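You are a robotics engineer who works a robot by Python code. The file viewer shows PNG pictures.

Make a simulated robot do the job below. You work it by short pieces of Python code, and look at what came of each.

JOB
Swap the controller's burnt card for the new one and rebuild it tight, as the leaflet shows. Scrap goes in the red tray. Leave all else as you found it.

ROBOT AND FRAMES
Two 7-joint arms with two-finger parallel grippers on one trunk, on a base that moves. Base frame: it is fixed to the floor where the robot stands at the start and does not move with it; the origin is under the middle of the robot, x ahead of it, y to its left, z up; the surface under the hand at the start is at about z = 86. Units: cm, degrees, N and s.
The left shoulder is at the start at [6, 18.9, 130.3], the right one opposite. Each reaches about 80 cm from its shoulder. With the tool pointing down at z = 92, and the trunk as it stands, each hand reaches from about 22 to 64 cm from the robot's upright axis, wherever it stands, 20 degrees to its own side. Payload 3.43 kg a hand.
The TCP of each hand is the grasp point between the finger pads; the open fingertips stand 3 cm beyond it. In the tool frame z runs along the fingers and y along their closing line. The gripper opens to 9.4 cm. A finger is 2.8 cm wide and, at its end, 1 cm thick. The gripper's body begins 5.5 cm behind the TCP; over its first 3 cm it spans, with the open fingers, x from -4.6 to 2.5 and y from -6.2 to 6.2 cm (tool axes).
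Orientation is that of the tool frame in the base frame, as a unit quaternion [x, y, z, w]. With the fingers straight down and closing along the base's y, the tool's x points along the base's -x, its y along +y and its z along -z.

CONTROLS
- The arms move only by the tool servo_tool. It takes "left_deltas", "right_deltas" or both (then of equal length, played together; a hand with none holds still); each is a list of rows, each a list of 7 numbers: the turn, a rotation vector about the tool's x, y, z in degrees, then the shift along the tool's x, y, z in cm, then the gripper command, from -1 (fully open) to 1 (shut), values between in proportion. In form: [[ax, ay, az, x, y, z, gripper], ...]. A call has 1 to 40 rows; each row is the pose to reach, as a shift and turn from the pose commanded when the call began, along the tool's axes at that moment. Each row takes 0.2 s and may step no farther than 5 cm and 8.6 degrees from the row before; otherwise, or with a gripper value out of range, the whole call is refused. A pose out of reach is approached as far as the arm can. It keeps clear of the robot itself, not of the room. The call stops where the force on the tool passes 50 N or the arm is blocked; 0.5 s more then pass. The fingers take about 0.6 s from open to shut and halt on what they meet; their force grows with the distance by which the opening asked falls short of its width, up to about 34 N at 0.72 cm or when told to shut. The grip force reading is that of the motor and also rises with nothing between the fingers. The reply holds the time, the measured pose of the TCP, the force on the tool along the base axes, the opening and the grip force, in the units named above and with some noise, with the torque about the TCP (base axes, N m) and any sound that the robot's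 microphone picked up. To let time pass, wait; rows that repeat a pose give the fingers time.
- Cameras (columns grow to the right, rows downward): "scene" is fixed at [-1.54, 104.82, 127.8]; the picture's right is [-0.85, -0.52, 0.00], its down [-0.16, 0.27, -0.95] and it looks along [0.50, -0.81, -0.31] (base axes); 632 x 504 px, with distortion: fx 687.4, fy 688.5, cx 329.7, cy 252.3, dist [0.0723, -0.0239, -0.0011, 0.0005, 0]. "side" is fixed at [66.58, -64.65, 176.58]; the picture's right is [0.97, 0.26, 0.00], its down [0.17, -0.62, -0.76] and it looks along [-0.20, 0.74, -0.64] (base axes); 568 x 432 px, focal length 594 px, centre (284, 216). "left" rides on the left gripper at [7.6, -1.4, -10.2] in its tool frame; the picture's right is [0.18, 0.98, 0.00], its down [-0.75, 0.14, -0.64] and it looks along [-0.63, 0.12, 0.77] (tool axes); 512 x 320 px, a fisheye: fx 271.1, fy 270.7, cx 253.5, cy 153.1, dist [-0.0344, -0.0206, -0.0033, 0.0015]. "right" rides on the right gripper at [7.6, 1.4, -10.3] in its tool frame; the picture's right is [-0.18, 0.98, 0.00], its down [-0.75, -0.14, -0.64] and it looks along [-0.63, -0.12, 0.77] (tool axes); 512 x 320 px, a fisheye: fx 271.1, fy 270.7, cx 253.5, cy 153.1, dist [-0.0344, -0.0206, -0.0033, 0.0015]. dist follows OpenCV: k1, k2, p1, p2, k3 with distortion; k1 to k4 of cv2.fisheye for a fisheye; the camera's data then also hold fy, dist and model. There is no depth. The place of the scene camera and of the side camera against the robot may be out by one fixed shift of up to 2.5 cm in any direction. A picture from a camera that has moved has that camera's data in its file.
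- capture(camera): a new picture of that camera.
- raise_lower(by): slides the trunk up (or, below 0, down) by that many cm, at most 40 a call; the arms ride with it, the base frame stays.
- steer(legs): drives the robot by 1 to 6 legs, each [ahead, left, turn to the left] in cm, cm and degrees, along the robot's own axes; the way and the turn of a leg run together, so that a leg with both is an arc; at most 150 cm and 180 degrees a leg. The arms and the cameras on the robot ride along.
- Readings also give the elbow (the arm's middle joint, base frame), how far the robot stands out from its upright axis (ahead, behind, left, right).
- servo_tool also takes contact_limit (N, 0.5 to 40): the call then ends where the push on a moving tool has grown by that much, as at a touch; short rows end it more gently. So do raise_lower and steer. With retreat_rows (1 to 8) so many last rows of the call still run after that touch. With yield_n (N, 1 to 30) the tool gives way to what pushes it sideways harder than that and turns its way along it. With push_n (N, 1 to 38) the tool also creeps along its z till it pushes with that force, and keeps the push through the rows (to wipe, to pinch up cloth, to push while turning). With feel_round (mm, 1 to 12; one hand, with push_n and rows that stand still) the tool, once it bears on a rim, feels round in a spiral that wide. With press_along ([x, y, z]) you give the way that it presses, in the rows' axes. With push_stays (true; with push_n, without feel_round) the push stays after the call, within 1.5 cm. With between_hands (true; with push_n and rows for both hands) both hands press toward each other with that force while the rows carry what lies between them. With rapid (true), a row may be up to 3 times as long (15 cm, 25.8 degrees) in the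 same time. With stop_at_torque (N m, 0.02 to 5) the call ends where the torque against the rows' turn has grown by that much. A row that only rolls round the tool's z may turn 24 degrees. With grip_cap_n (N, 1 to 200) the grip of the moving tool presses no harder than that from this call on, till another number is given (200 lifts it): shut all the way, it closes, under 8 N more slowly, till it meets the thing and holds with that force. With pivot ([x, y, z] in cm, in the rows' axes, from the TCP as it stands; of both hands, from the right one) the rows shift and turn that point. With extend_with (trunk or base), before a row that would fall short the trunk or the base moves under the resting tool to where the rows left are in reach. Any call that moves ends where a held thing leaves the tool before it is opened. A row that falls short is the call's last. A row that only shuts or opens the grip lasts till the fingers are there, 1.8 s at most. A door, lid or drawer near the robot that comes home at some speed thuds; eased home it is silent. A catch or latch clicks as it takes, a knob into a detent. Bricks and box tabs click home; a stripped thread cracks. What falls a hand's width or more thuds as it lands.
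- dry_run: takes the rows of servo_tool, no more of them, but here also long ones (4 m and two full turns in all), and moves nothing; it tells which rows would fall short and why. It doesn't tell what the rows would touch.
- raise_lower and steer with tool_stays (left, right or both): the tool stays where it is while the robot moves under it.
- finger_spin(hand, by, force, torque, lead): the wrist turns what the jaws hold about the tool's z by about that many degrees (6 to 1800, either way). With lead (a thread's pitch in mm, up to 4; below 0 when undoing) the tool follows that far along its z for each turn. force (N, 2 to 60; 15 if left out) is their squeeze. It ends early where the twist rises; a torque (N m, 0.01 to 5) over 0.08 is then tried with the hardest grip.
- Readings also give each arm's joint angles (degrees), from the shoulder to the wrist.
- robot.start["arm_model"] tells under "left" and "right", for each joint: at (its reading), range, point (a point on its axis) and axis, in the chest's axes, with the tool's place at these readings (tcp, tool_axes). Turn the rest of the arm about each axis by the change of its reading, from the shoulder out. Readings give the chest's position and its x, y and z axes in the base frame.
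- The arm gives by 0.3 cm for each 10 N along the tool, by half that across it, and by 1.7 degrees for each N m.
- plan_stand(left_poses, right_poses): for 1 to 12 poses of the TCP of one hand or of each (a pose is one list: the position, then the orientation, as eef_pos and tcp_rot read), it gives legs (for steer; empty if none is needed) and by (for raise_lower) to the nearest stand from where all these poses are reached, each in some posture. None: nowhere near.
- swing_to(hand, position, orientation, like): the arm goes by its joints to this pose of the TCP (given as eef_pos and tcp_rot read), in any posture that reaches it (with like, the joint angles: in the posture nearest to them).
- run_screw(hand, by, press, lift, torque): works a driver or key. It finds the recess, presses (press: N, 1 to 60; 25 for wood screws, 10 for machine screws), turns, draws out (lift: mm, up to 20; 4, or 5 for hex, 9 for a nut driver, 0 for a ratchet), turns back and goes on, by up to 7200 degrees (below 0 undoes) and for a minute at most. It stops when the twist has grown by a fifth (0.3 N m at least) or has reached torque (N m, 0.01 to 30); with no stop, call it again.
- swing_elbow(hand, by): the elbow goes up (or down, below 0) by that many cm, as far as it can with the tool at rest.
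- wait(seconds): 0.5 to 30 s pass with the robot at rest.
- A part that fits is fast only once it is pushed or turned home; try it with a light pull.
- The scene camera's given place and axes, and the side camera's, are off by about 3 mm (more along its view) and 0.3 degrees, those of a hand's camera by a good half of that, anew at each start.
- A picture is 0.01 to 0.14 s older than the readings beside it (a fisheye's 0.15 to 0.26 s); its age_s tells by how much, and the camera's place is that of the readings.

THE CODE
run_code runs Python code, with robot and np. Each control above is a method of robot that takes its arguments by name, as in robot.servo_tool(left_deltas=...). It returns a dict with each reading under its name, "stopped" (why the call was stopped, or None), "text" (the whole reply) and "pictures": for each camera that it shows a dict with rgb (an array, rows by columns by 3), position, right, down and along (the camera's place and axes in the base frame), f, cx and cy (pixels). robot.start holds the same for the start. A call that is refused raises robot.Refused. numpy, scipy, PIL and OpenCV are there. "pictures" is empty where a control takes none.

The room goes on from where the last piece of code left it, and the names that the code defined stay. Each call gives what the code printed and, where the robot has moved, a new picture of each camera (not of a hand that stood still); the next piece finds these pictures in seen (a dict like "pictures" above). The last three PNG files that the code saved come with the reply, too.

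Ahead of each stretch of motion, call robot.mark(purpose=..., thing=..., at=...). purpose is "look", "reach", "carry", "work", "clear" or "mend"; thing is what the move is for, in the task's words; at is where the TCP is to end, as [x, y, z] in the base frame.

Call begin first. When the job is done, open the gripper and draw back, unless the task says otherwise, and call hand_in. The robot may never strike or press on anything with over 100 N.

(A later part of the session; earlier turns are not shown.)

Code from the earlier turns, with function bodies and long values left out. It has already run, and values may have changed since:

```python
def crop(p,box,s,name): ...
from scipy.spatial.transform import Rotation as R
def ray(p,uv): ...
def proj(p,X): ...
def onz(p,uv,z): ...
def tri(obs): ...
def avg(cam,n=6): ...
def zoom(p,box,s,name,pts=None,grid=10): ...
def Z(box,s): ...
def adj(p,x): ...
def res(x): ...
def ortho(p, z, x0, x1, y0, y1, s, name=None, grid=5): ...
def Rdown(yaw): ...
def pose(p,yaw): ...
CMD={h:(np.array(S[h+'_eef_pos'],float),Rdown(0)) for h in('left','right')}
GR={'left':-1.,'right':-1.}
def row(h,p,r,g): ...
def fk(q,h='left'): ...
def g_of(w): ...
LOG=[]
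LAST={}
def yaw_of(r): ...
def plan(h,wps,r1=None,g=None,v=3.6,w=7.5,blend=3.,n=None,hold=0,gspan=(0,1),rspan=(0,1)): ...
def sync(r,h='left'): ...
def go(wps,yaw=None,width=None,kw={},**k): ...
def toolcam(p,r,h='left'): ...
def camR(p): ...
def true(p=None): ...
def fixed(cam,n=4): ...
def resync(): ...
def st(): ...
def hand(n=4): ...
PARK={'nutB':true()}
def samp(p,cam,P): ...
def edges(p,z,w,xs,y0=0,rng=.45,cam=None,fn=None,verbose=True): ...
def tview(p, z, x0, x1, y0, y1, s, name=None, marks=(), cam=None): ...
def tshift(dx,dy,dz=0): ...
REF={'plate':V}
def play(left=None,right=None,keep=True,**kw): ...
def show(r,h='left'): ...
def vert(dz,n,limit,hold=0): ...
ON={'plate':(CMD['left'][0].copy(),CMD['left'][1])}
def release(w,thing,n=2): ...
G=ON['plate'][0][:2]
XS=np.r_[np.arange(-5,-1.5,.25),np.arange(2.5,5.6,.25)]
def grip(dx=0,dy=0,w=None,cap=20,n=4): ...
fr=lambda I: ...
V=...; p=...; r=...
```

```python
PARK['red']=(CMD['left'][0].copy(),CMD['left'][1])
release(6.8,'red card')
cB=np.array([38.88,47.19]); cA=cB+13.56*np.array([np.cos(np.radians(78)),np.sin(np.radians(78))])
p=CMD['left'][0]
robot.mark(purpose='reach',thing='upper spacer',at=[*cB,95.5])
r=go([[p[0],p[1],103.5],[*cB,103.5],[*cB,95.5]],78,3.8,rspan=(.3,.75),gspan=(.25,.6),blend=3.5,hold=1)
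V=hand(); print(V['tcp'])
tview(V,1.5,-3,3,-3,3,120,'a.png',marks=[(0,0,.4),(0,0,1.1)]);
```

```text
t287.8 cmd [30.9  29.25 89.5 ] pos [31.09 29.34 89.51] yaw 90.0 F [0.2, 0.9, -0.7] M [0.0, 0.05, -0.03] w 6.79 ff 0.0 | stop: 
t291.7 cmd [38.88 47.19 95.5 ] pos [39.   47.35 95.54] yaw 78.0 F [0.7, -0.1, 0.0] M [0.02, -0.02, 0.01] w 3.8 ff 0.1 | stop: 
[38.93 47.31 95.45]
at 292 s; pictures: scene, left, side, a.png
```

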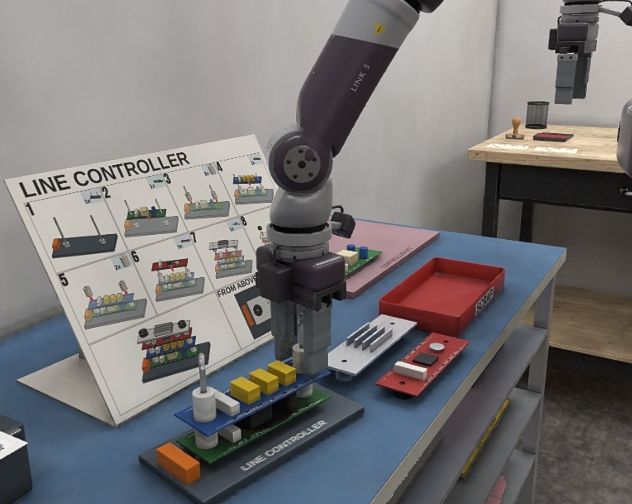

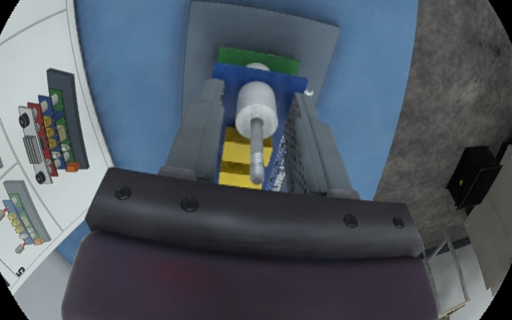

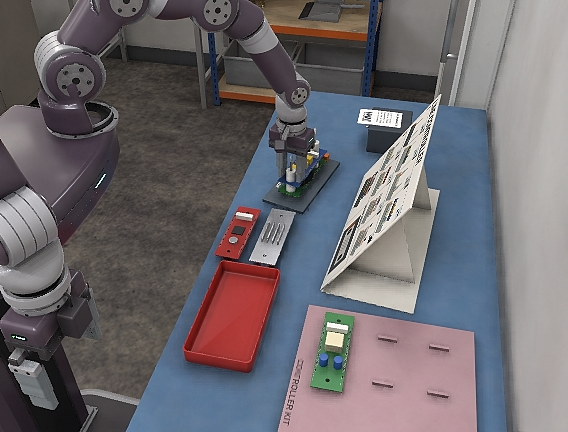

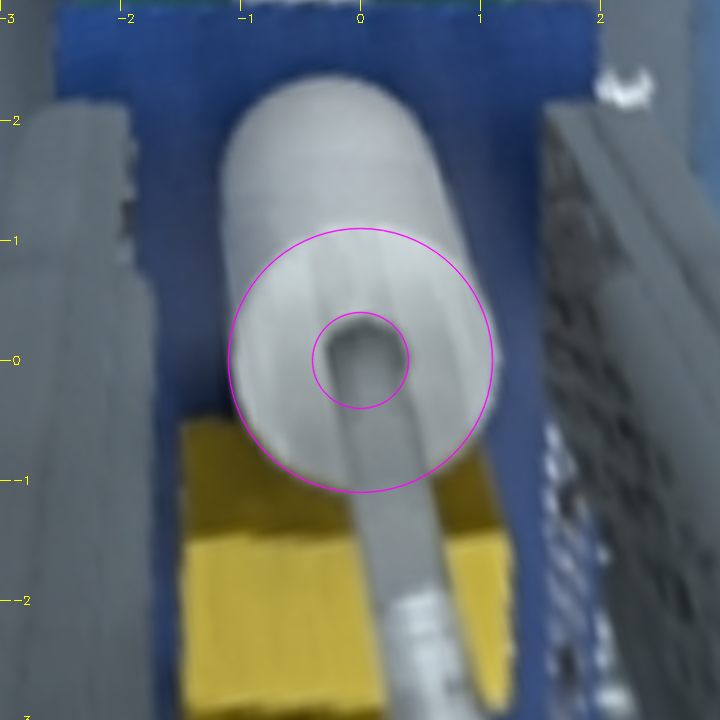

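```python
def park_spacer(name,dx,dy,dest,lift,zc,yaw=90,thing='spacer'):
    grip(dx,dy,2.9,cap=15)
    V=hand(); REF[name]=V; ON[name]=(CMD['left'][0].copy(),CMD['left'][1])
    robot.mark(purpose='carry',thing=thing,at=[*dest,zc])
    r=vert(lift,int(lift/.5),8)
    if r['stopped']: return False
    p=CMD['left'][0]
    r=go([p+[0,0,2.2],[*dest,p[2]+1.5],[*dest,zc+.7]],yaw,rspan=(.15,.7),blend=4)
    REF[name+'_free']=hand()
    r=vert(-1.3,7,2.5)
    PARK[name]=(CMD['left'][0].copy(),CMD['left'][1])
    return bool(r['stopped'])
ok=park_spacer('uB',0,.05,[47.4,23.9],7.4,89.95,thing='upper spacer')
tview(REF['uB_free'],1.5,-3,3,-3,3,120,'b.png',marks=[(0,0,.35),(0,0,1.1)]);
if ok:
    release(3.8,'upper spacer')
    p=CMD['left'][0]
    robot.mark(purpose='reach',thing='other upper spacer',at=[*cA,95.5])
    r=go([[p[0],p[1],103.5],[cA[0]-.05,cA[1],103.5],[cA[0]-.05,cA[1],95.5]],78,rspan=(.3,.75),blend=3.5,hold=1)
    V=hand(); print(V['tcp'])
    tview(V,1.5,-3,3,-3,3,120,'a.png',marks=[(0,0,.35),(0,0,1.1)]);
```

```text
t293.7 cmd [38.83 47.2  95.5 ] pos [38.99 47.38 95.55] yaw 78.1 F [0.8, 0.6, 1.5] M [0.02, -0.02, -0.02] w 2.11 ff 12.6 | stop: 
t297.0 cmd [ 38.83  47.2  102.9 ] pos [ 39.05  47.26 102.76] yaw 77.9 F [-0.6, 0.4, 0.2] M [0.02, -0.02, -0.04] w 2.11 ff 13.0 | stop: 
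t300.8 cmd [47.4  23.9  90.65] pos [47.49 23.76 90.59] yaw 90.0 F [-0.2, -0.4, -0.4] M [0.01, -0.01, -0.01] w 2.11 ff 13.2 | stop: 
t302.5 cmd [47.4  23.9  89.86] pos [47.53 23.96 89.81] yaw 90.0 F [0.0, -0.7, -0.1] M [0.01, 0.02, 0.02] w 2.11 ff 12.8 | stop: stopped in row 6 (left hand): the force on the tool changed by as much as was asked; the c
t303.4 cmd [47.4  23.9  89.86] pos [47.49 23.99 89.82] yaw 90.0 F [0.0, 0.6, 0.3] M [0.06, 0.01, -0.01] w 3.82 ff 0.0 | stop: 
t308.7 cmd [41.65 60.45 95.5 ] pos [41.46 60.44 95.52] yaw 77.9 F [-0.1, -0.1, 0.6] M [0.01, 0.03, 0.0] w 3.82 ff 0.2 | stop: 
[41.62 60.5  95.49]
at 309 s; pictures: scene, left, side, b.png, a.png
```

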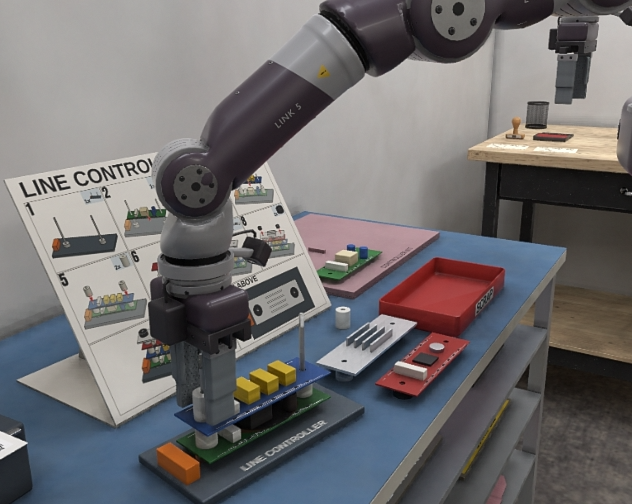

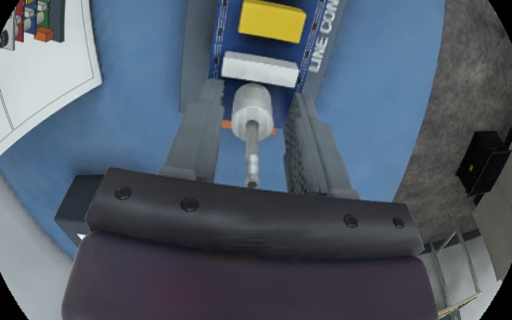

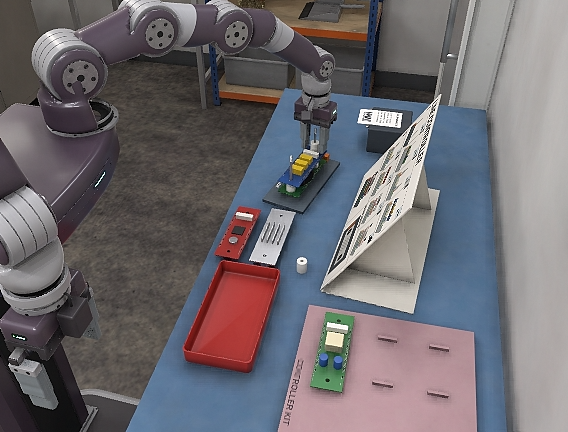

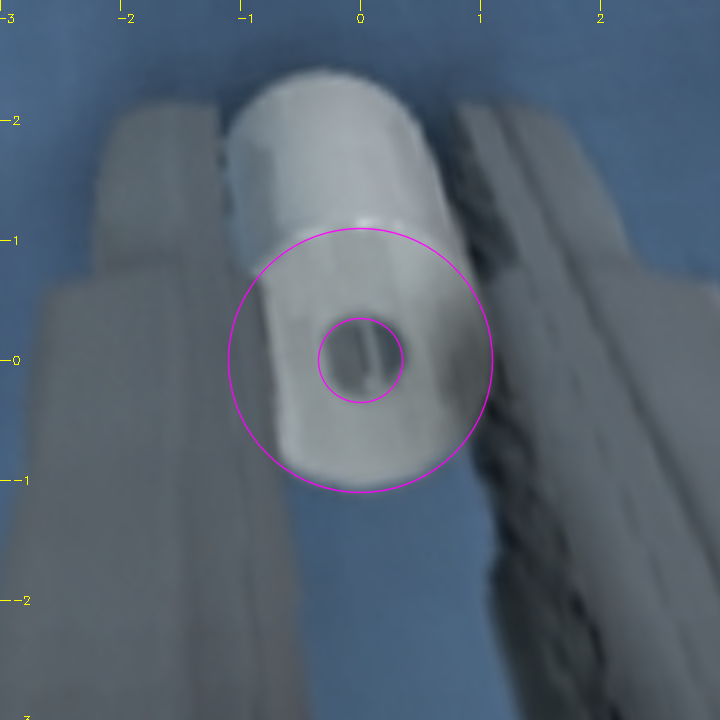

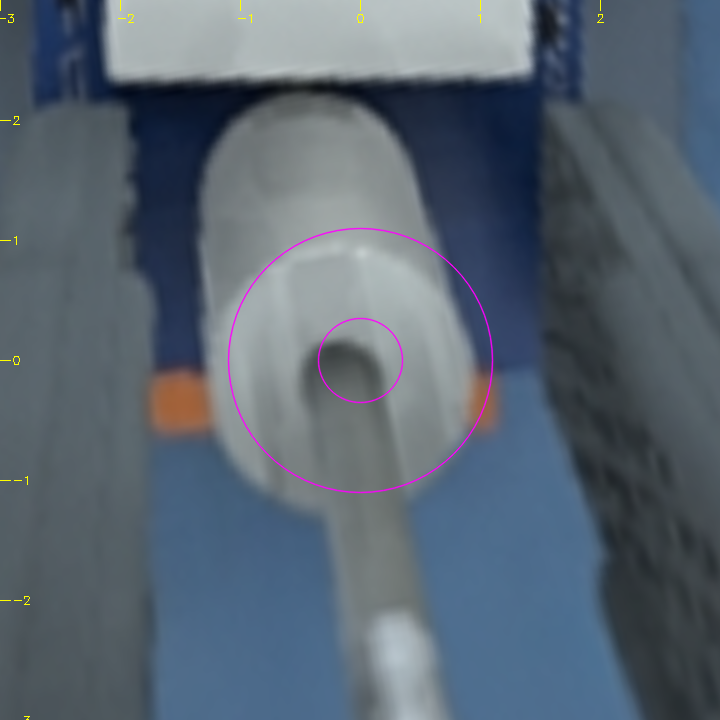

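```python
ok=park_spacer('uA',-.17,-.14,[47.4,37.45],7.4,89.9,thing='other upper spacer')
tview(REF['uA_free'],1.5,-3,3,-3,3,120,'b.png',marks=[(0,0,.35),(0,0,1.1)]);
print(REF['uA']['tcp'],REF['uA_free']['tcp'],REF['uB']['tcp'],REF['uB_free']['tcp'])
fb=lambda I:I[...,2]-I[...,1]
if ok:
    release(3.8,'other upper spacer')
    p=CMD['left'][0]; G=np.array([40.08,52.6])
    robot.mark(purpose='reach',thing='blue card',at=[*G,93.5])
    r=go([[p[0],p[1],103.5],[*G,103.5],[*G,93.5]],78,7.0,rspan=(.3,.75),gspan=(.2,.6),blend=3.5,hold=1)
    V=hand(); print(V['tcp'])
    e=edges(V,2.35,5.6,XS,fn=fb)
    tview(V,2.35,-6,7,-4,4,70,'a.png',marks=[(5.42,0,.4)]);
```

```text
t311.1 cmd [41.82 60.59 95.5 ] pos [41.89 60.67 95.49] yaw 77.9 F [0.1, 2.5, 0.9] M [-0.01, -0.01, 0.0] w 2.11 ff 13.0 | stop: 
t314.5 cmd [ 41.82  60.59 102.9 ] pos [ 42.13  60.66 102.95] yaw 77.8 F [0.0, -0.2, 0.0] M [0.04, 0.0, 0.03] w 2.11 ff 13.2 | stop: 
t318.1 cmd [47.4  37.45 90.6 ] pos [47.36 37.43 90.59] yaw 90.0 F [-0.7, 0.0, -0.3] M [0.01, -0.03, 0.04] w 2.11 ff 12.5 | stop: 
t320.0 cmd [47.4  37.45 89.78] pos [47.41 37.34 89.81] yaw 90.0 F [0.4, 0.7, 1.0] M [-0.01, 0.0, 0.01] w 2.11 ff 12.5 | stop: stopped in row 7 (left hand): the force on the tool changed by as much as was asked; the c
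[41.79 60.72 95.52] [47.34 37.51 90.58] [38.92 47.37 95.51] [47.44 24.03 90.67]
t320.8 cmd [47.4  37.45 89.78] pos [47.41 37.32 89.81] yaw 90.0 F [-0.1, 0.5, -0.6] M [0.01, -0.01, 0.01] w 3.84 ff 0.0 | stop: 
t324.4 cmd [40.08 52.6  93.5 ] pos [40.31 52.59 93.39] yaw 77.7 F [0.7, 0.2, 0.8] M [0.02, 0.0, 0.0] w 6.93 ff 0.1 | stop: 
[40.18 52.68 93.24]
edges [[-2.816, -0.259, 0.006], [2.91, -0.478, 0.006]] mid 0.047 width 5.726 ang -0.37
at 324 s; pictures: scene, left, side, b.png, a.png
```

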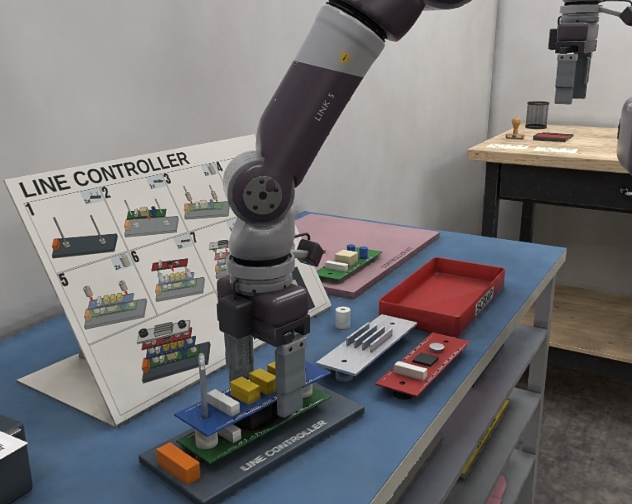

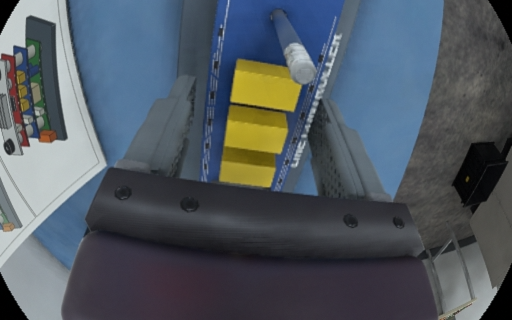

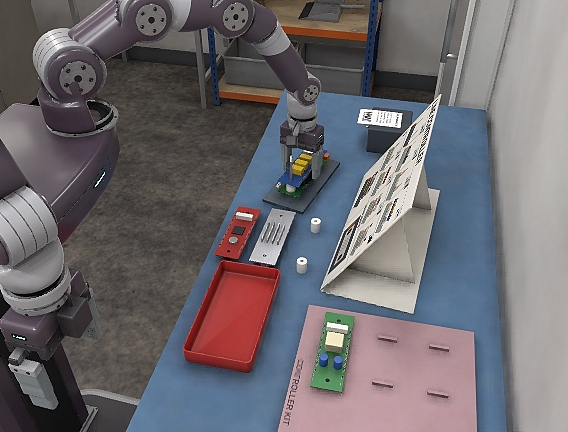

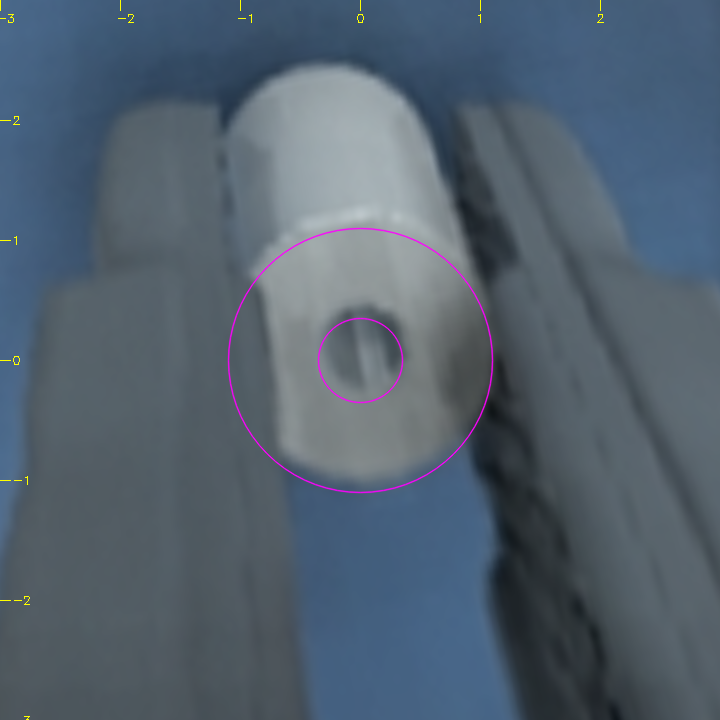

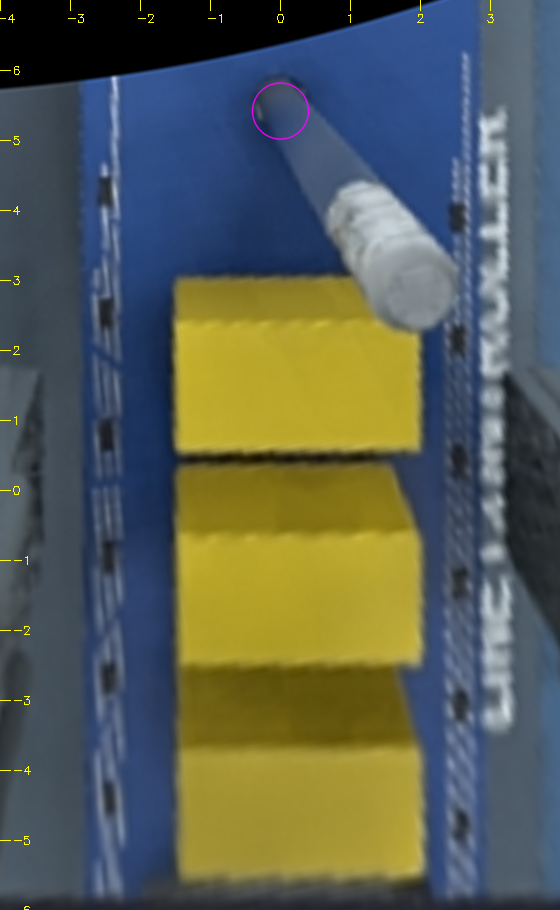

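```python
c=tshift(0,.03,-.1); q=Rdown(78.25)
r=play(left=[(c,q,g_of(6.2))]+[(c,q,1.)]*4,grip_cap_n=20)
V=hand(); REF['blue']=V; ON['blue']=(CMD['left'][0].copy(),CMD['left'][1]); print(V['tcp'],yaw_of(V['q']))
e=edges(V,2.35,5.6,XS,fn=fb)
robot.mark(purpose='carry',thing='blue card',at=[47.4,29.4,90.8])
r=vert(7.6,15,8)
if not r['stopped']:
    p=CMD['left'][0]
    r=go([p+[0,0,2.5],[47.4,29.4,p[2]+2.5],[47.4,29.4,91.6]],90,rspan=(.15,.7),blend=3)
    V=hand(); e=edges(V,2.35,5.6,XS,fn=fb); REF['blue_free']=V; print(V['tcp'])
    tview(V,2.35,-6,7,-4,4,70,'a.png',marks=[(5.42,0,.4)])
    r=vert(-1.4,8,2.5)
    S4=fixed('scene'); zoom(S4,(260,240,440,390),6,'b.png')
```

```text
t325.9 cmd [40.05 52.61 93.6 ] pos [40.27 52.61 93.44] yaw 78.0 F [0.0, -0.8, 1.1] M [-0.02, -0.03, 0.01] w 5.52 ff 19.6 | stop: 
[40.06 52.7  93.55] 78.00279095680654
edges [[-2.832, -0.18, 0.007], [2.88, -0.409, 0.007]] mid 0.024 width 5.712 ang -0.29
t329.2 cmd [ 40.05  52.61 101.2 ] pos [ 40.18  52.65 101.18] yaw 78.0 F [-0.1, -0.6, -0.6] M [0.0, -0.02, 0.01] w 5.52 ff 19.9 | stop: 
t333.3 cmd [47.4 29.4 91.6] pos [47.54 29.4  91.69] yaw 89.8 F [-0.2, -0.2, -1.3] M [0.01, -0.01, 0.03] w 5.52 ff 19.8 | stop: 
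edges [[-2.835, -0.026, 0.007], [2.9, -0.423, 0.016]] mid 0.033 width 5.735 ang -0.22
[47.51 29.46 91.55]
t335.0 cmd [47.4  29.4  90.83] pos [47.52 29.43 90.81] yaw 89.8 F [0.0, 0.1, 0.0] M [0.0, -0.01, -0.02] w 5.52 ff 19.5 | stop: stopped in row 6 (left hand): the force on the tool changed by as much as was asked; the c
at 335 s; pictures: scene, left, side, a.png, b.png
```

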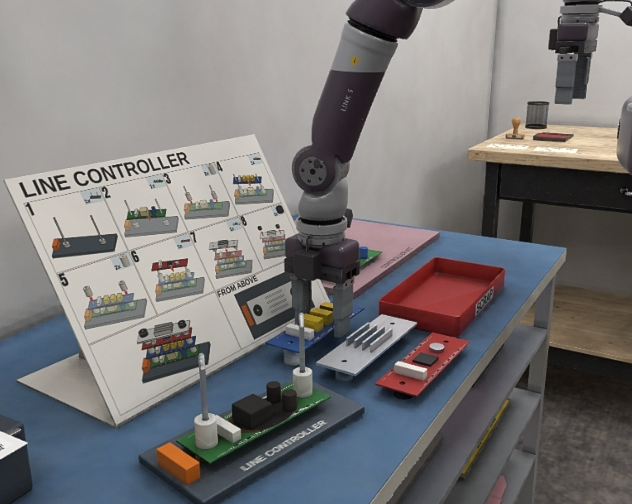

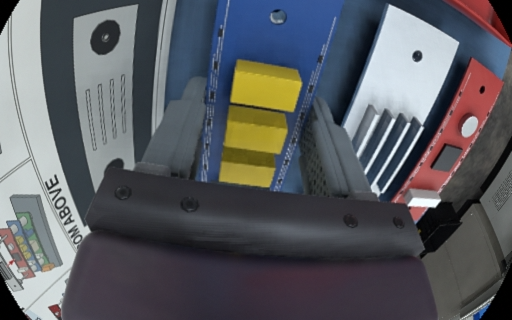

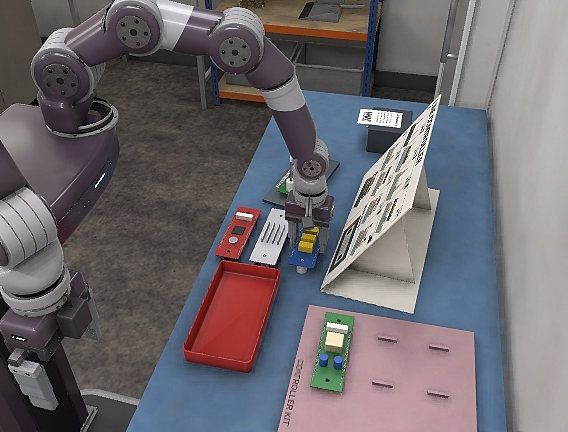

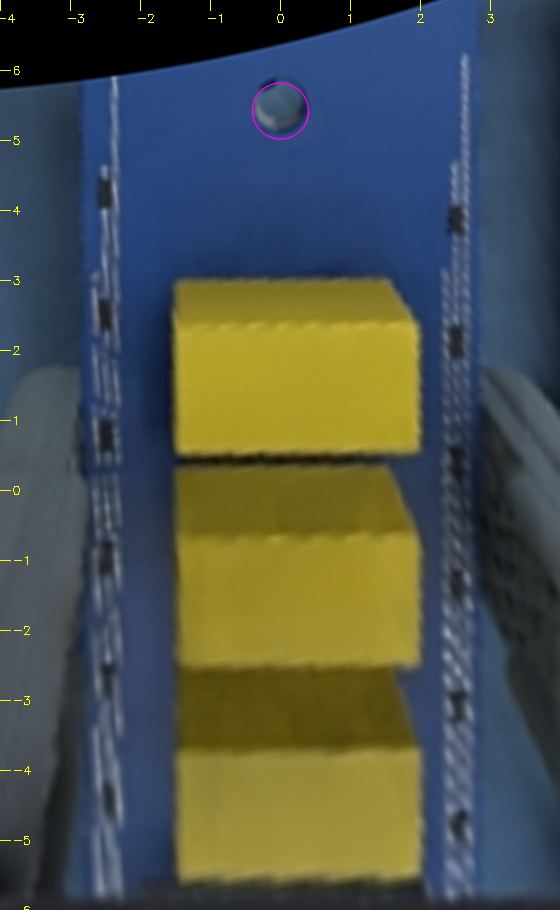

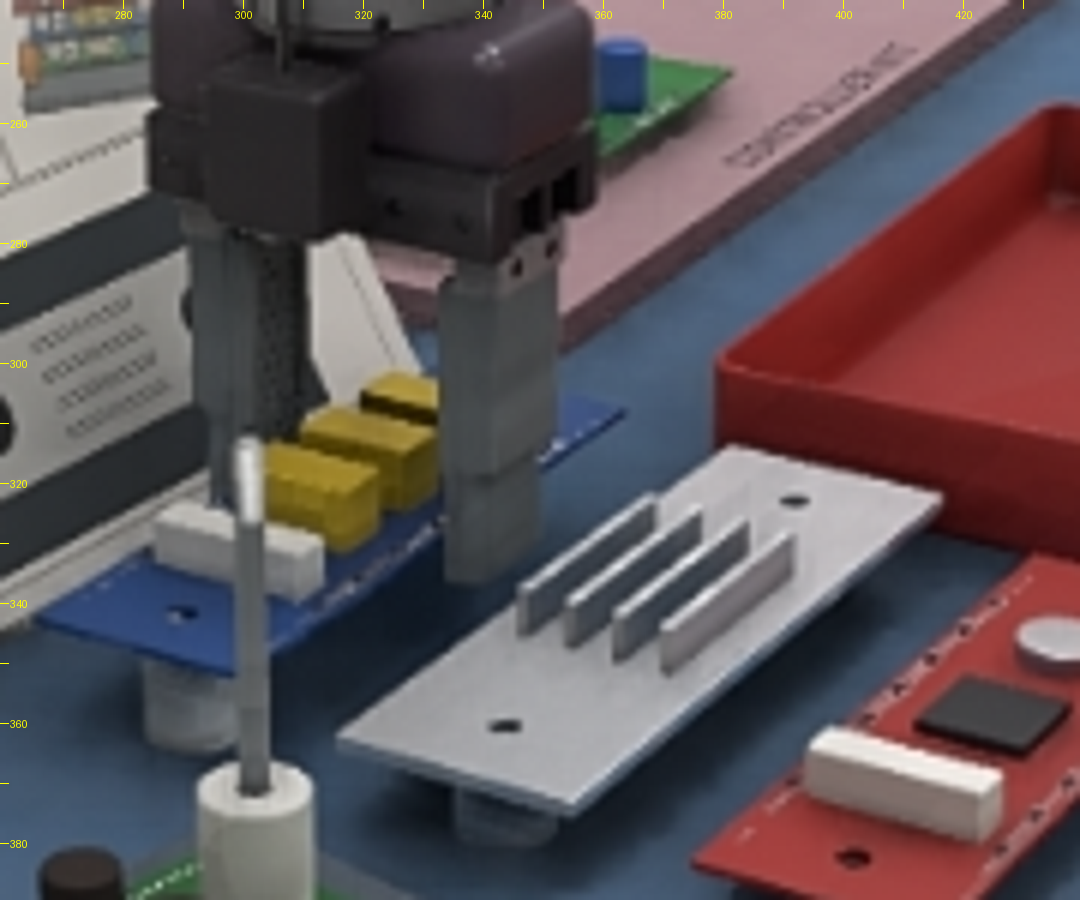

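```python
PARK['blue']=(CMD['left'][0].copy(),CMD['left'][1])
release(6.8,'blue card')
p=CMD['left'][0]; cB=np.array([38.85,47.25]); cA=np.array([41.77,60.53])
robot.mark(purpose='reach',thing='lower spacer',at=[*cB,92.95])
r=go([[p[0],p[1],103.5],[*cB,103.5],[*cB,94.2]],78.2,3.8,rspan=(.3,.75),gspan=(.25,.6),blend=3.5)
r=vert(-1.25,3,3)
V=hand(); print(V['tcp'])
tview(V,1.95,-3,3,-3,3,120,'a.png',marks=[(0,0,.35),(0,0,1.1)]);
S4=fixed('scene'); zoom(S4,(230,280,380,430),6,'b.png')
```

```text
t335.8 cmd [47.4  29.4  90.83] pos [47.5  29.42 90.81] yaw 89.8 F [0.2, -0.2, 0.3] M [0.0, 0.0, 0.01] w 6.83 ff 0.1 | stop: 
t339.6 cmd [38.85 47.25 94.2 ] pos [38.9  47.33 94.03] yaw 78.1 F [0.2, -0.4, 0.1] M [0.01, 0.0, 0.01] w 3.85 ff 0.0 | stop: 
t341.0 cmd [38.85 47.25 93.13] pos [39.   47.42 93.14] yaw 78.1 F [0.3, -0.2, 0.8] M [0.0, -0.01, 0.01] w 3.85 ff 0.1 | stop: stopped in row 3 (left hand): the force on the tool changed by as much as was asked; the c
[38.99 47.43 93.12]
at 341 s; pictures: scene, left, side, a.png, b.png
```

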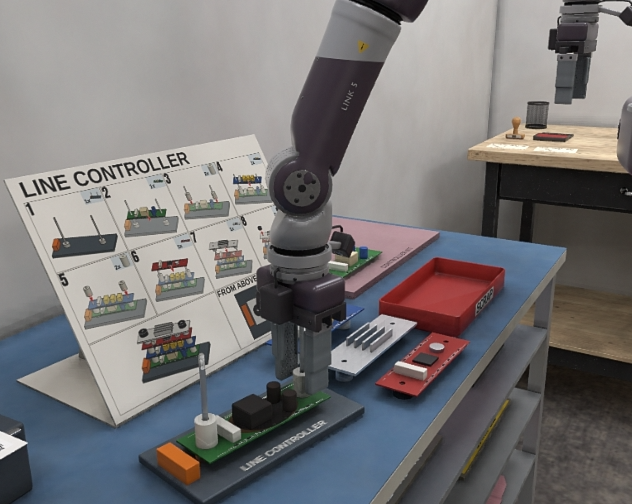

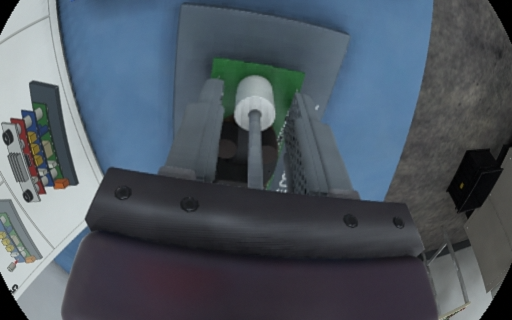

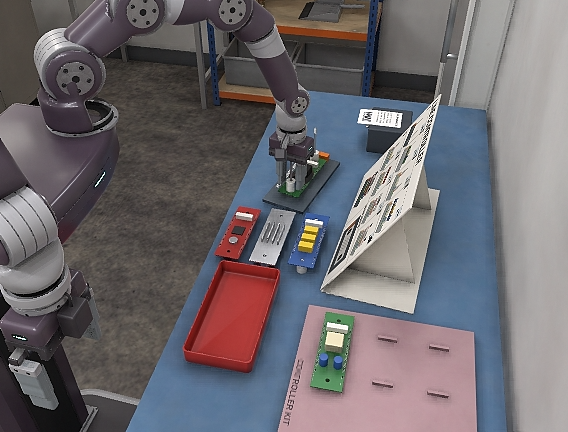

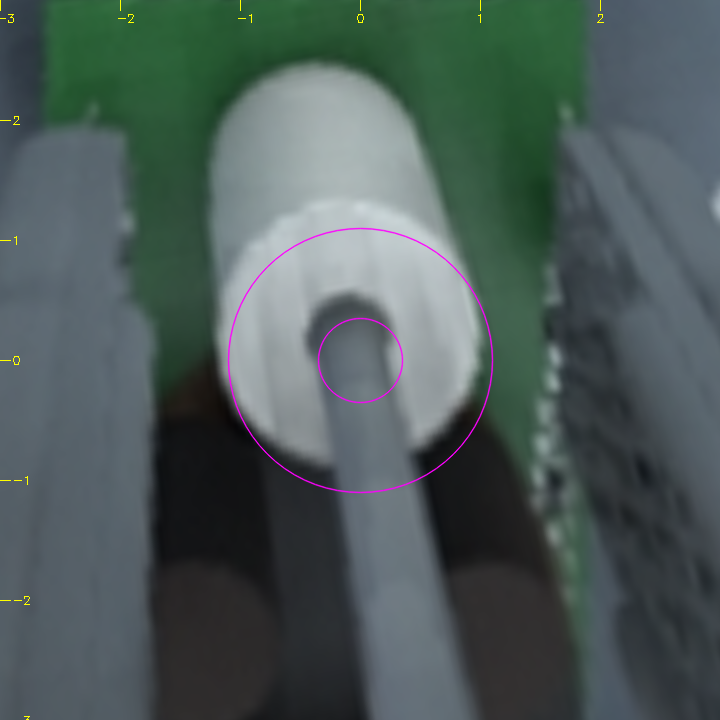

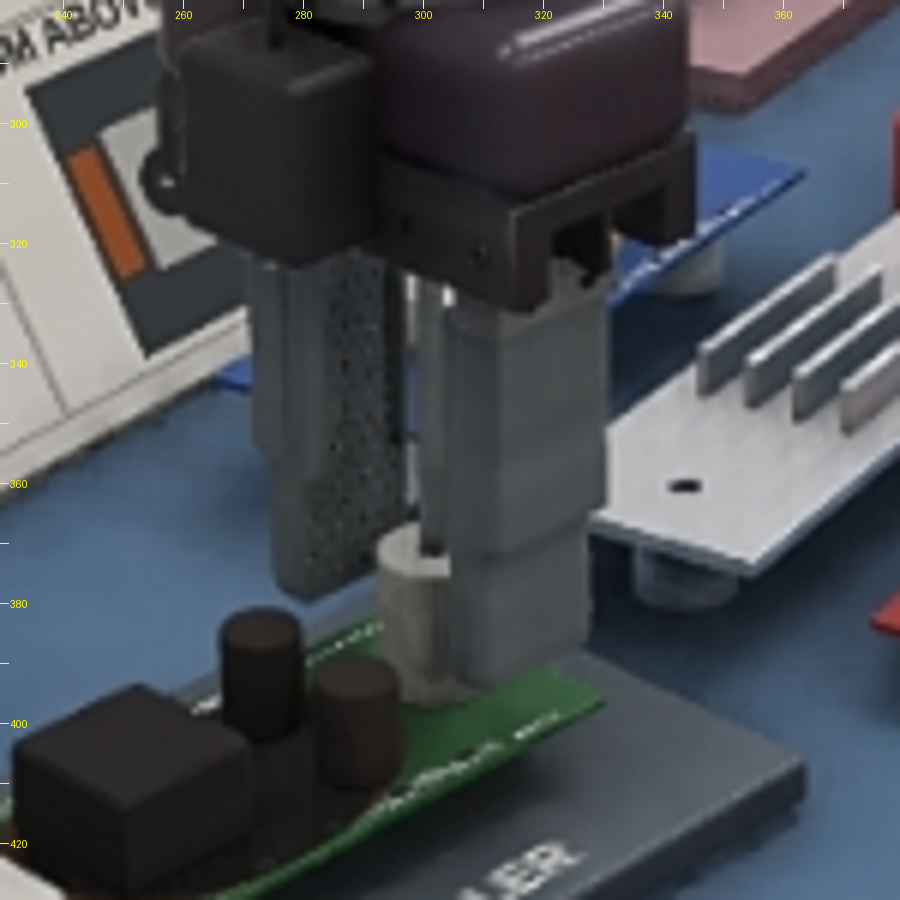

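```python
CMD_up=None
def grip(dx=0,dy=0,w=None,cap=20,n=4,dz=0):
    c=tshift(dx,dy,dz); q=CMD['left'][1]
    pre=[] if w is None else [(c,q,g_of(w))]
    return play(left=pre+[(c,q,1.)]*n,grip_cap_n=cap)
def park_spacer(name,dx,dy,dest,lift,zc,yaw=90,thing='spacer',dz=0):
    grip(dx,dy,2.9,cap=15,dz=dz)
    V=hand(); REF[name]=V; ON[name]=(CMD['left'][0].copy(),CMD['left'][1])
    robot.mark(purpose='carry',thing=thing,at=[*dest,zc])
    r=vert(lift,int(lift/.5),8)
    if r['stopped']: return False
    p=CMD['left'][0]
    r=go([p+[0,0,2.2],[*dest,p[2]+1.5],[*dest,zc+.7]],yaw,rspan=(.15,.7),blend=4)
    REF[name+'_free']=hand()
    r=vert(-1.3,7,2.5)
    PARK[name]=(CMD['left'][0].copy(),CMD['left'][1])
    return bool(r['stopped'])
ok=park_spacer('lB',.12,-.07,[30.0,49.],10.4,90.6,yaw=78.2,thing='lower spacer',dz=-.12)
tview(REF['lB_free'],2.25,-3,3,-3,3,120,'b.png',marks=[(0,0,.35),(0,0,1.1)]);
if ok:
    release(3.8,'lower spacer')
    p=CMD['left'][0]
    robot.mark(purpose='reach',thing='other lower spacer',at=[*cA,93.3])
    r=go([[p[0],p[1],103.5],[*cA,103.5],[*cA,94.2]],78.2,blend=3.5)
    r=vert(-.9,3,3)
    V=hand(); print(V['tcp'])
    tview(V,2.25,-3,3,-3,3,120,'a.png',marks=[(0,0,.35),(0,0,1.1)]);
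```

```text
t342.8 cmd [38.89 47.12 93.25] pos [38.9  47.25 93.13] yaw 78.1 F [0.7, -0.2, 1.0] M [-0.01, 0.01, -0.01] w 2.11 ff 13.3 | stop: 
t347.4 cmd [ 38.89  47.12 103.65] pos [ 39.12  47.13 103.53] yaw 78.1 F [-0.9, 0.5, 0.7] M [-0.01, 0.02, 0.03] w 2.11 ff 13.0 | stop: 
t349.8 cmd [30.  49.  91.3] pos [29.97 49.14 91.35] yaw 78.1 F [-0.5, 0.1, -0.4] M [-0.01, 0.01, -0.01] w 2.11 ff 13.3 | stop: 
t351.4 cmd [30.   49.   90.54] pos [29.86 49.18 90.52] yaw 78.1 F [-0.4, 0.3, -0.4] M [0.02, -0.01, -0.02] w 2.11 ff 12.5 | stop: stopped in row 6 (left hand): the force on the tool changed by as much as was asked; the c
t352.2 cmd [30.   49.   90.54] pos [29.86 49.2  90.51] yaw 78.1 F [-0.6, 0.0, 0.2] M [0.03, -0.03, -0.01] w 3.82 ff 0.1 | stop: 
t356.3 cmd [41.77 60.53 94.2 ] pos [41.88 60.58 94.35] yaw 78.1 F [-0.6, -0.3, -0.8] M [0.0, -0.02, -0.01] w 3.82 ff 0.0 | stop: 
t357.2 cmd [41.77 60.53 93.3 ] pos [41.96 60.63 93.51] yaw 78.1 F [0.2, -1.0, -0.1] M [-0.03, 0.01, -0.01] w 3.82 ff 0.1 | stop: 
[41.71 60.59 93.44]
at 357 s; pictures: scene, left, side, b.png, a.png
```

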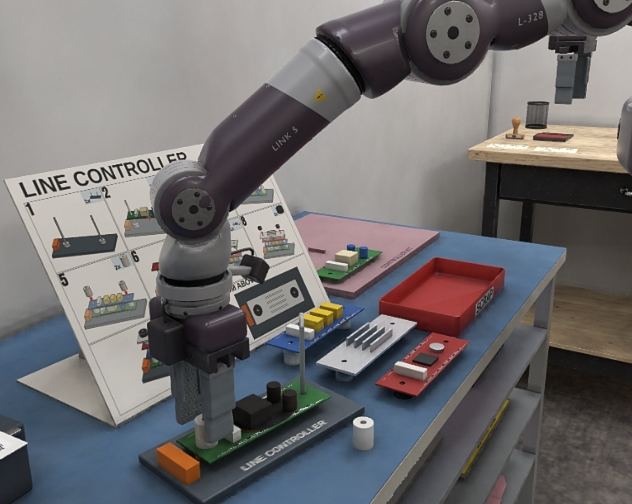

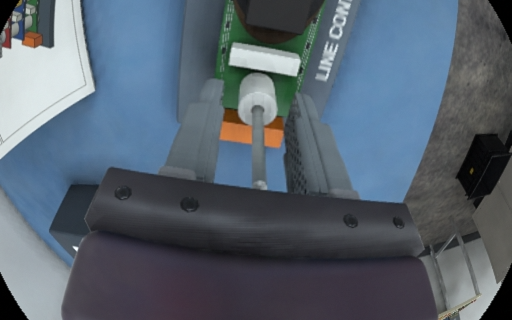

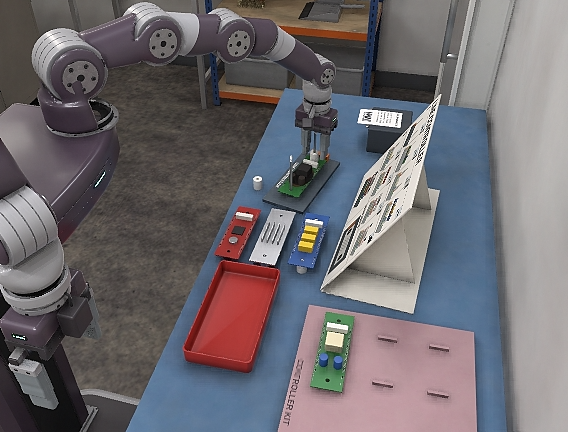

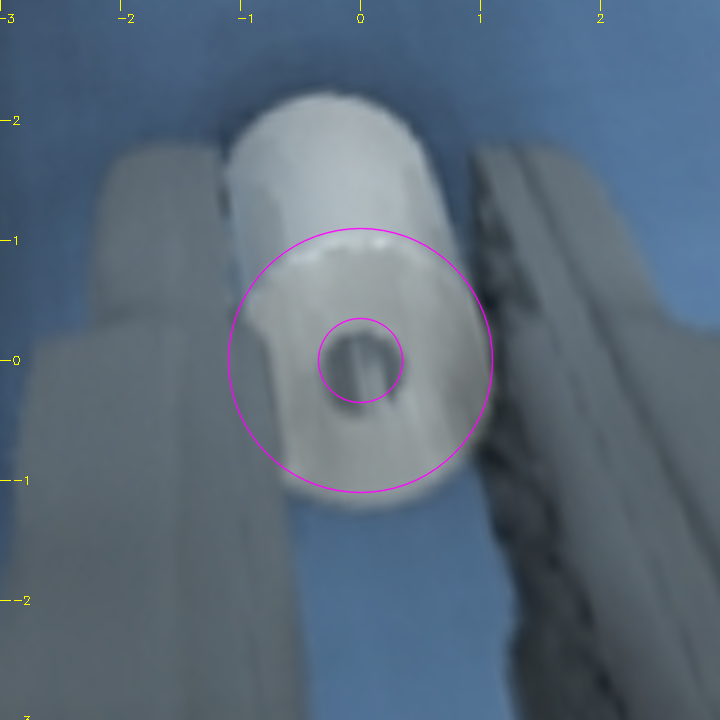

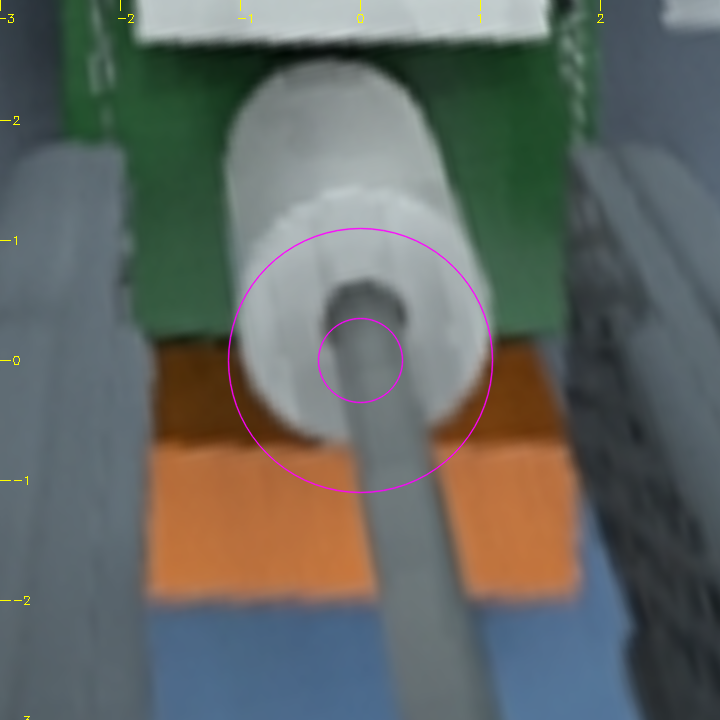

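```python
ok=park_spacer('lA',.15,.07,[31.0,57.5],10.4,90.6,yaw=78.2,thing='other lower spacer',dz=.12)
tview(REF['lA_free'],2.25,-3,3,-3,3,120,'b.png',marks=[(0,0,.35),(0,0,1.1)]);
fg=lambda I:I[...,1]-I[...,2]
if ok:
    release(3.8,'other lower spacer')
    p=CMD['left'][0]; G=np.array([40.05,52.6])
    robot.mark(purpose='reach',thing='burnt card',at=[*G,90.55])
    r=go([[p[0],p[1],103],[*G,103],[*G,92]],78.2,7.0,gspan=(.25,.6),blend=3.5)
    r=vert(-1.45,3,3)
    V=hand(); print(V['tcp'],yaw_of(V['q']))
    e=edges(V,2.35,5.6,XS,fn=fg)
    tview(V,2.35,-6,7,-4,4,70,'a.png',marks=[(5.42,0,.4)]);
    S4=fixed('scene'); zoom(S4,(170,290,380,480),5,'c.png')
```

```text
t359.1 cmd [41.67 60.4  93.18] pos [41.83 60.53 93.33] yaw 78.1 F [-0.9, 1.0, 0.5] M [-0.01, 0.0, 0.02] w 2.16 ff 12.9 | stop: 
t363.7 cmd [ 41.67  60.4  103.58] pos [ 41.73  60.47 103.77] yaw 78.1 F [0.0, -0.1, -0.1] M [-0.04, 0.03, -0.01] w 2.16 ff 12.8 | stop: 
t366.3 cmd [31.  57.5 91.3] pos [31.13 57.62 91.41] yaw 78.1 F [0.1, 0.0, 0.0] M [0.01, -0.02, 0.0] w 2.16 ff 13.2 | stop: 
t368.0 cmd [31.  57.5 90.7] pos [31.11 57.7  90.7 ] yaw 78.1 F [-0.2, -0.4, 1.4] M [0.03, 0.01, 0.0] w 2.16 ff 13.0 | stop: stopped in row 6 (left hand): the force on the tool changed by as much as was asked; the c
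t368.8 cmd [31.  57.5 90.7] pos [31.16 57.66 90.67] yaw 78.1 F [-0.7, 0.6, 0.0] M [-0.04, -0.02, 0.02] w 3.81 ff 0.1 | stop: 
t371.8 cmd [40.05 52.6  92.  ] pos [40.26 52.74 91.85] yaw 78.2 F [-0.5, 0.1, -0.4] M [-0.01, 0.04, 0.0] w 7.01 ff 0.0 | stop: 
t372.8 cmd [40.05 52.6  90.55] pos [40.2  52.67 90.5 ] yaw 78.2 F [0.1, 0.2, 0.6] M [-0.03, -0.01, 0.03] w 7.01 ff 0.1 | stop: 
[40.19 52.81 90.57] 78.22399843863533
edges [[-2.727, 0.122, 0.006], [2.834, 0.034, 0.003]] mid 0.054 width 5.561 ang 0.08
at 373 s; pictures: scene, left, side, b.png, a.png, c.png
```

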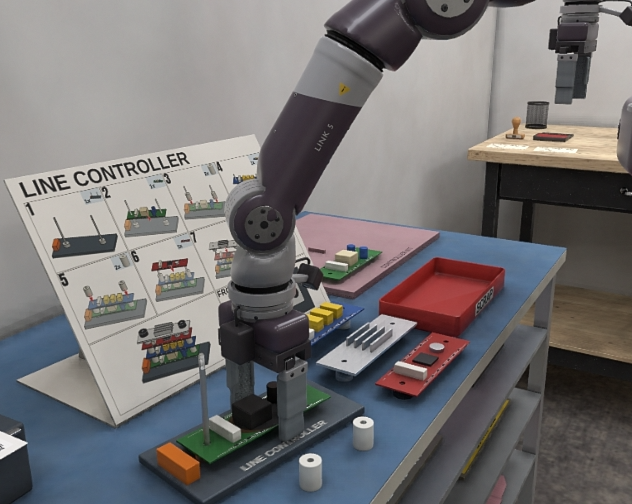

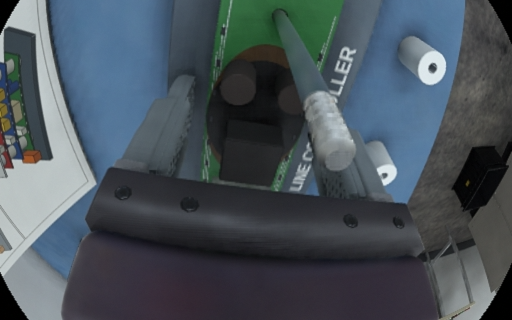

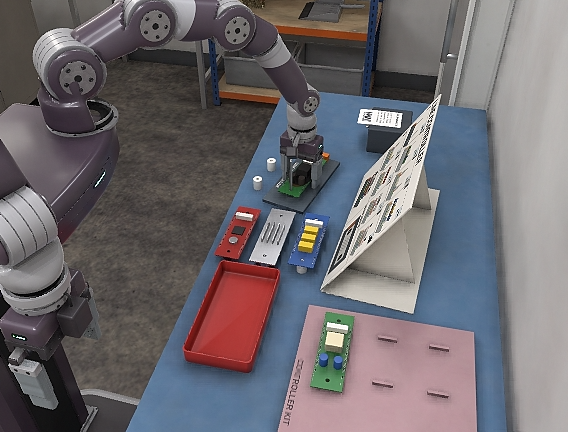

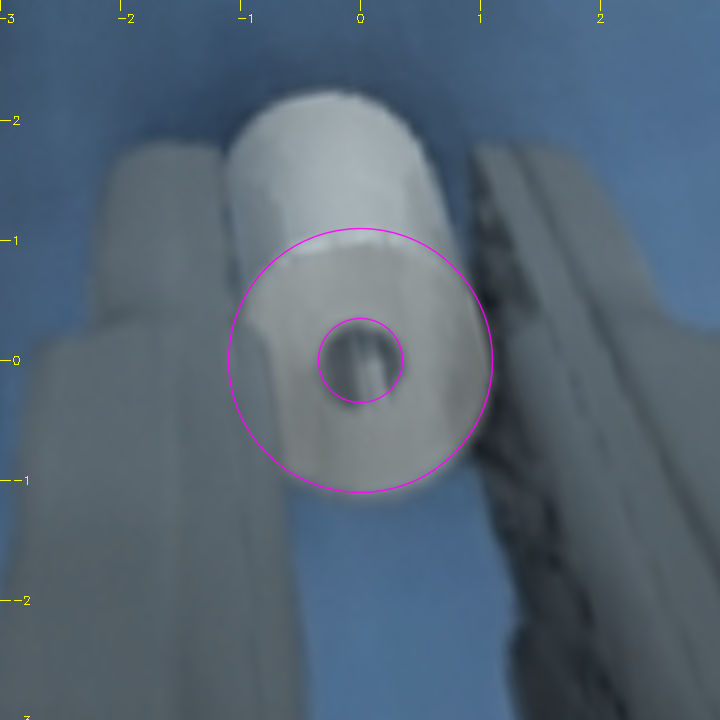

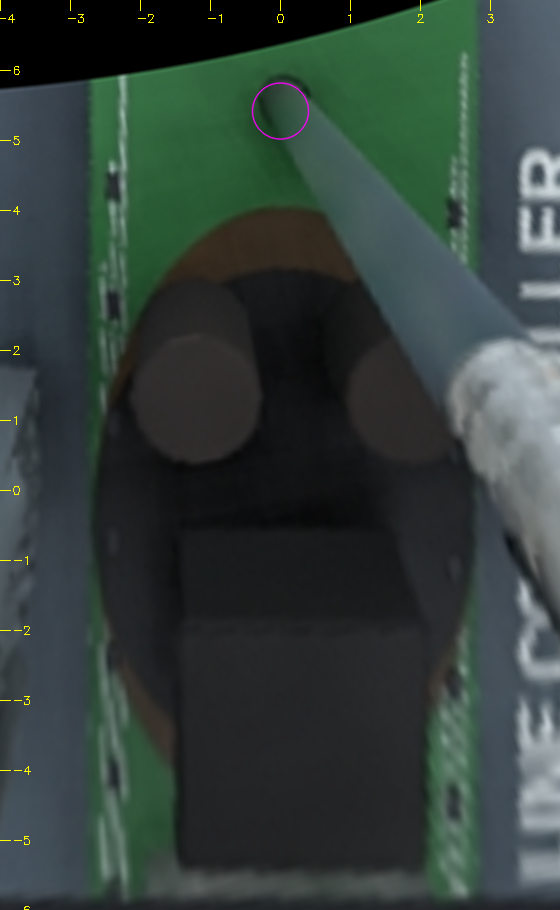

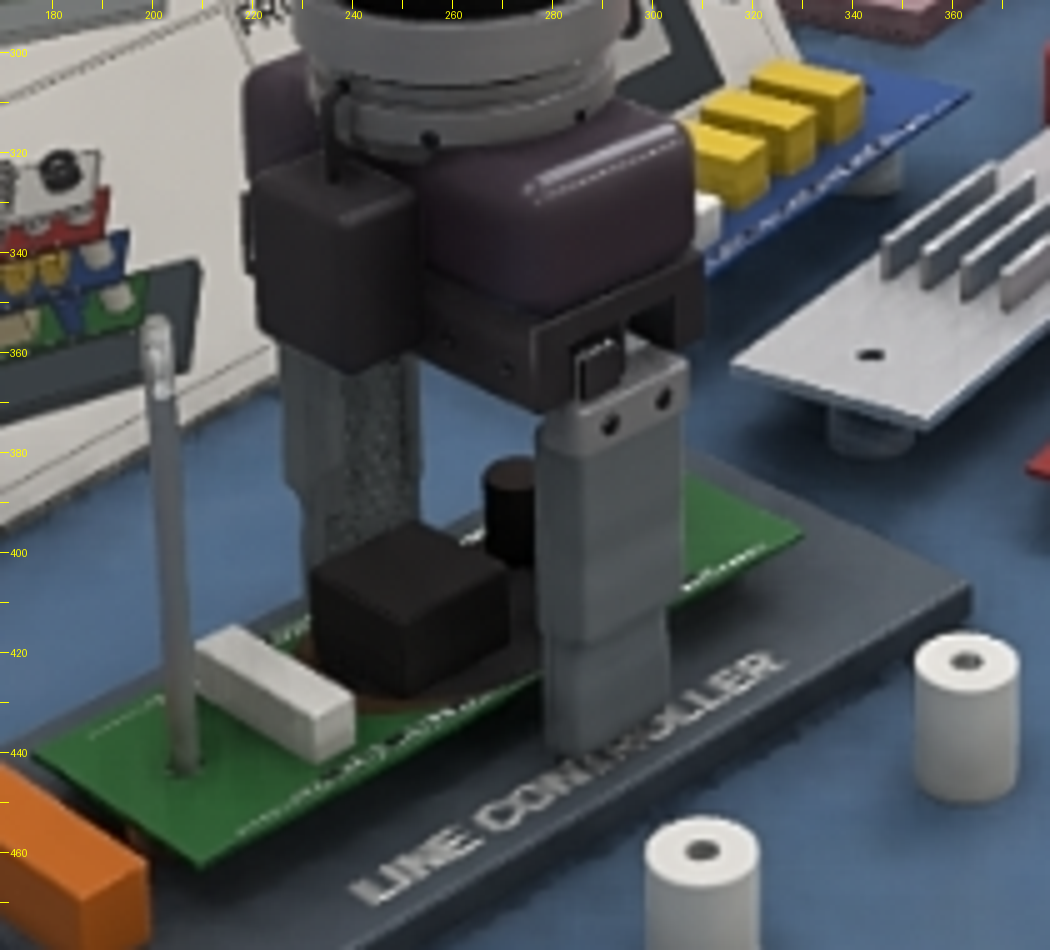

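```python
grip(0,.04,6.2)
V=hand(); REF['burnt']=V; ON['burnt']=(CMD['left'][0].copy(),CMD['left'][1]); print(V['tcp'],yaw_of(V['q']))
e=edges(V,2.35,5.6,XS,fn=fg)
robot.mark(purpose='carry',thing='burnt card',at=[37.9,6.0,89.1])
r=vert(10.7,20,8)
V=hand(); REF['burnt_top']=V; REF['burnt_top_scene']=fixed('scene',6); print(V['tcp'],yaw_of(V['q']))
e=edges(V,2.35,5.6,XS,fn=fg)
tview(V,2.35,3.5,6.5,-1.5,1.5,200,'a.png',marks=[(5.5,0,.4)])
zoom(REF['burnt_top_scene'],(160,290,345,385),7,'b.png')
if not r['stopped']:
    p=CMD['left'][0]
    r=go([p+[0,0,2.5],[38.5,30,p[2]+2.5],[37.9,6.0,100],[37.9,6.0,89.9]],92.5,rspan=(.15,.7),blend=4)
    r=vert(-1.2,6,2.5)
```

```text
t374.5 cmd [40.01 52.61 90.55] pos [40.16 52.62 90.47] yaw 78.2 F [1.4, -0.7, 1.3] M [0.03, -0.03, -0.01] w 5.54 ff 20.7 | stop: 
[40.04 52.7  90.39] 78.18916751504375
edges [[-2.822, 0.151, 0.006], [2.869, -0.001, 0.009]] mid 0.024 width 5.691 ang 0.07
t379.3 cmd [ 40.01  52.61 101.25] pos [ 40.01  52.63 101.25] yaw 78.2 F [0.6, 0.3, -0.9] M [-0.03, 0.02, -0.02] w 5.54 ff 21.1 | stop: 
[ 39.99  52.73 101.17] 78.28041046716054
edges [[-2.806, 0.016, 0.007], [2.854, 0.054, 0.003]] mid 0.024 width 5.660 ang 0.03
t385.0 cmd [37.9  6.  89.9] pos [37.97  5.98 89.63] yaw 92.5 F [0.2, -0.6, -0.7] M [-0.02, -0.03, -0.02] w 5.54 ff 20.7 | stop: 
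t386.2 cmd [37.9  6.  89.4] pos [38.    5.9  89.41] yaw 92.6 F [0.5, -0.3, 0.4] M [-0.03, -0.01, -0.02] w 5.54 ff 20.2 | stop: stopped in row 3 (left hand): the force on the tool changed by as much as was asked; the c
at 386 s; pictures: scene, left, side, a.png, b.png
```

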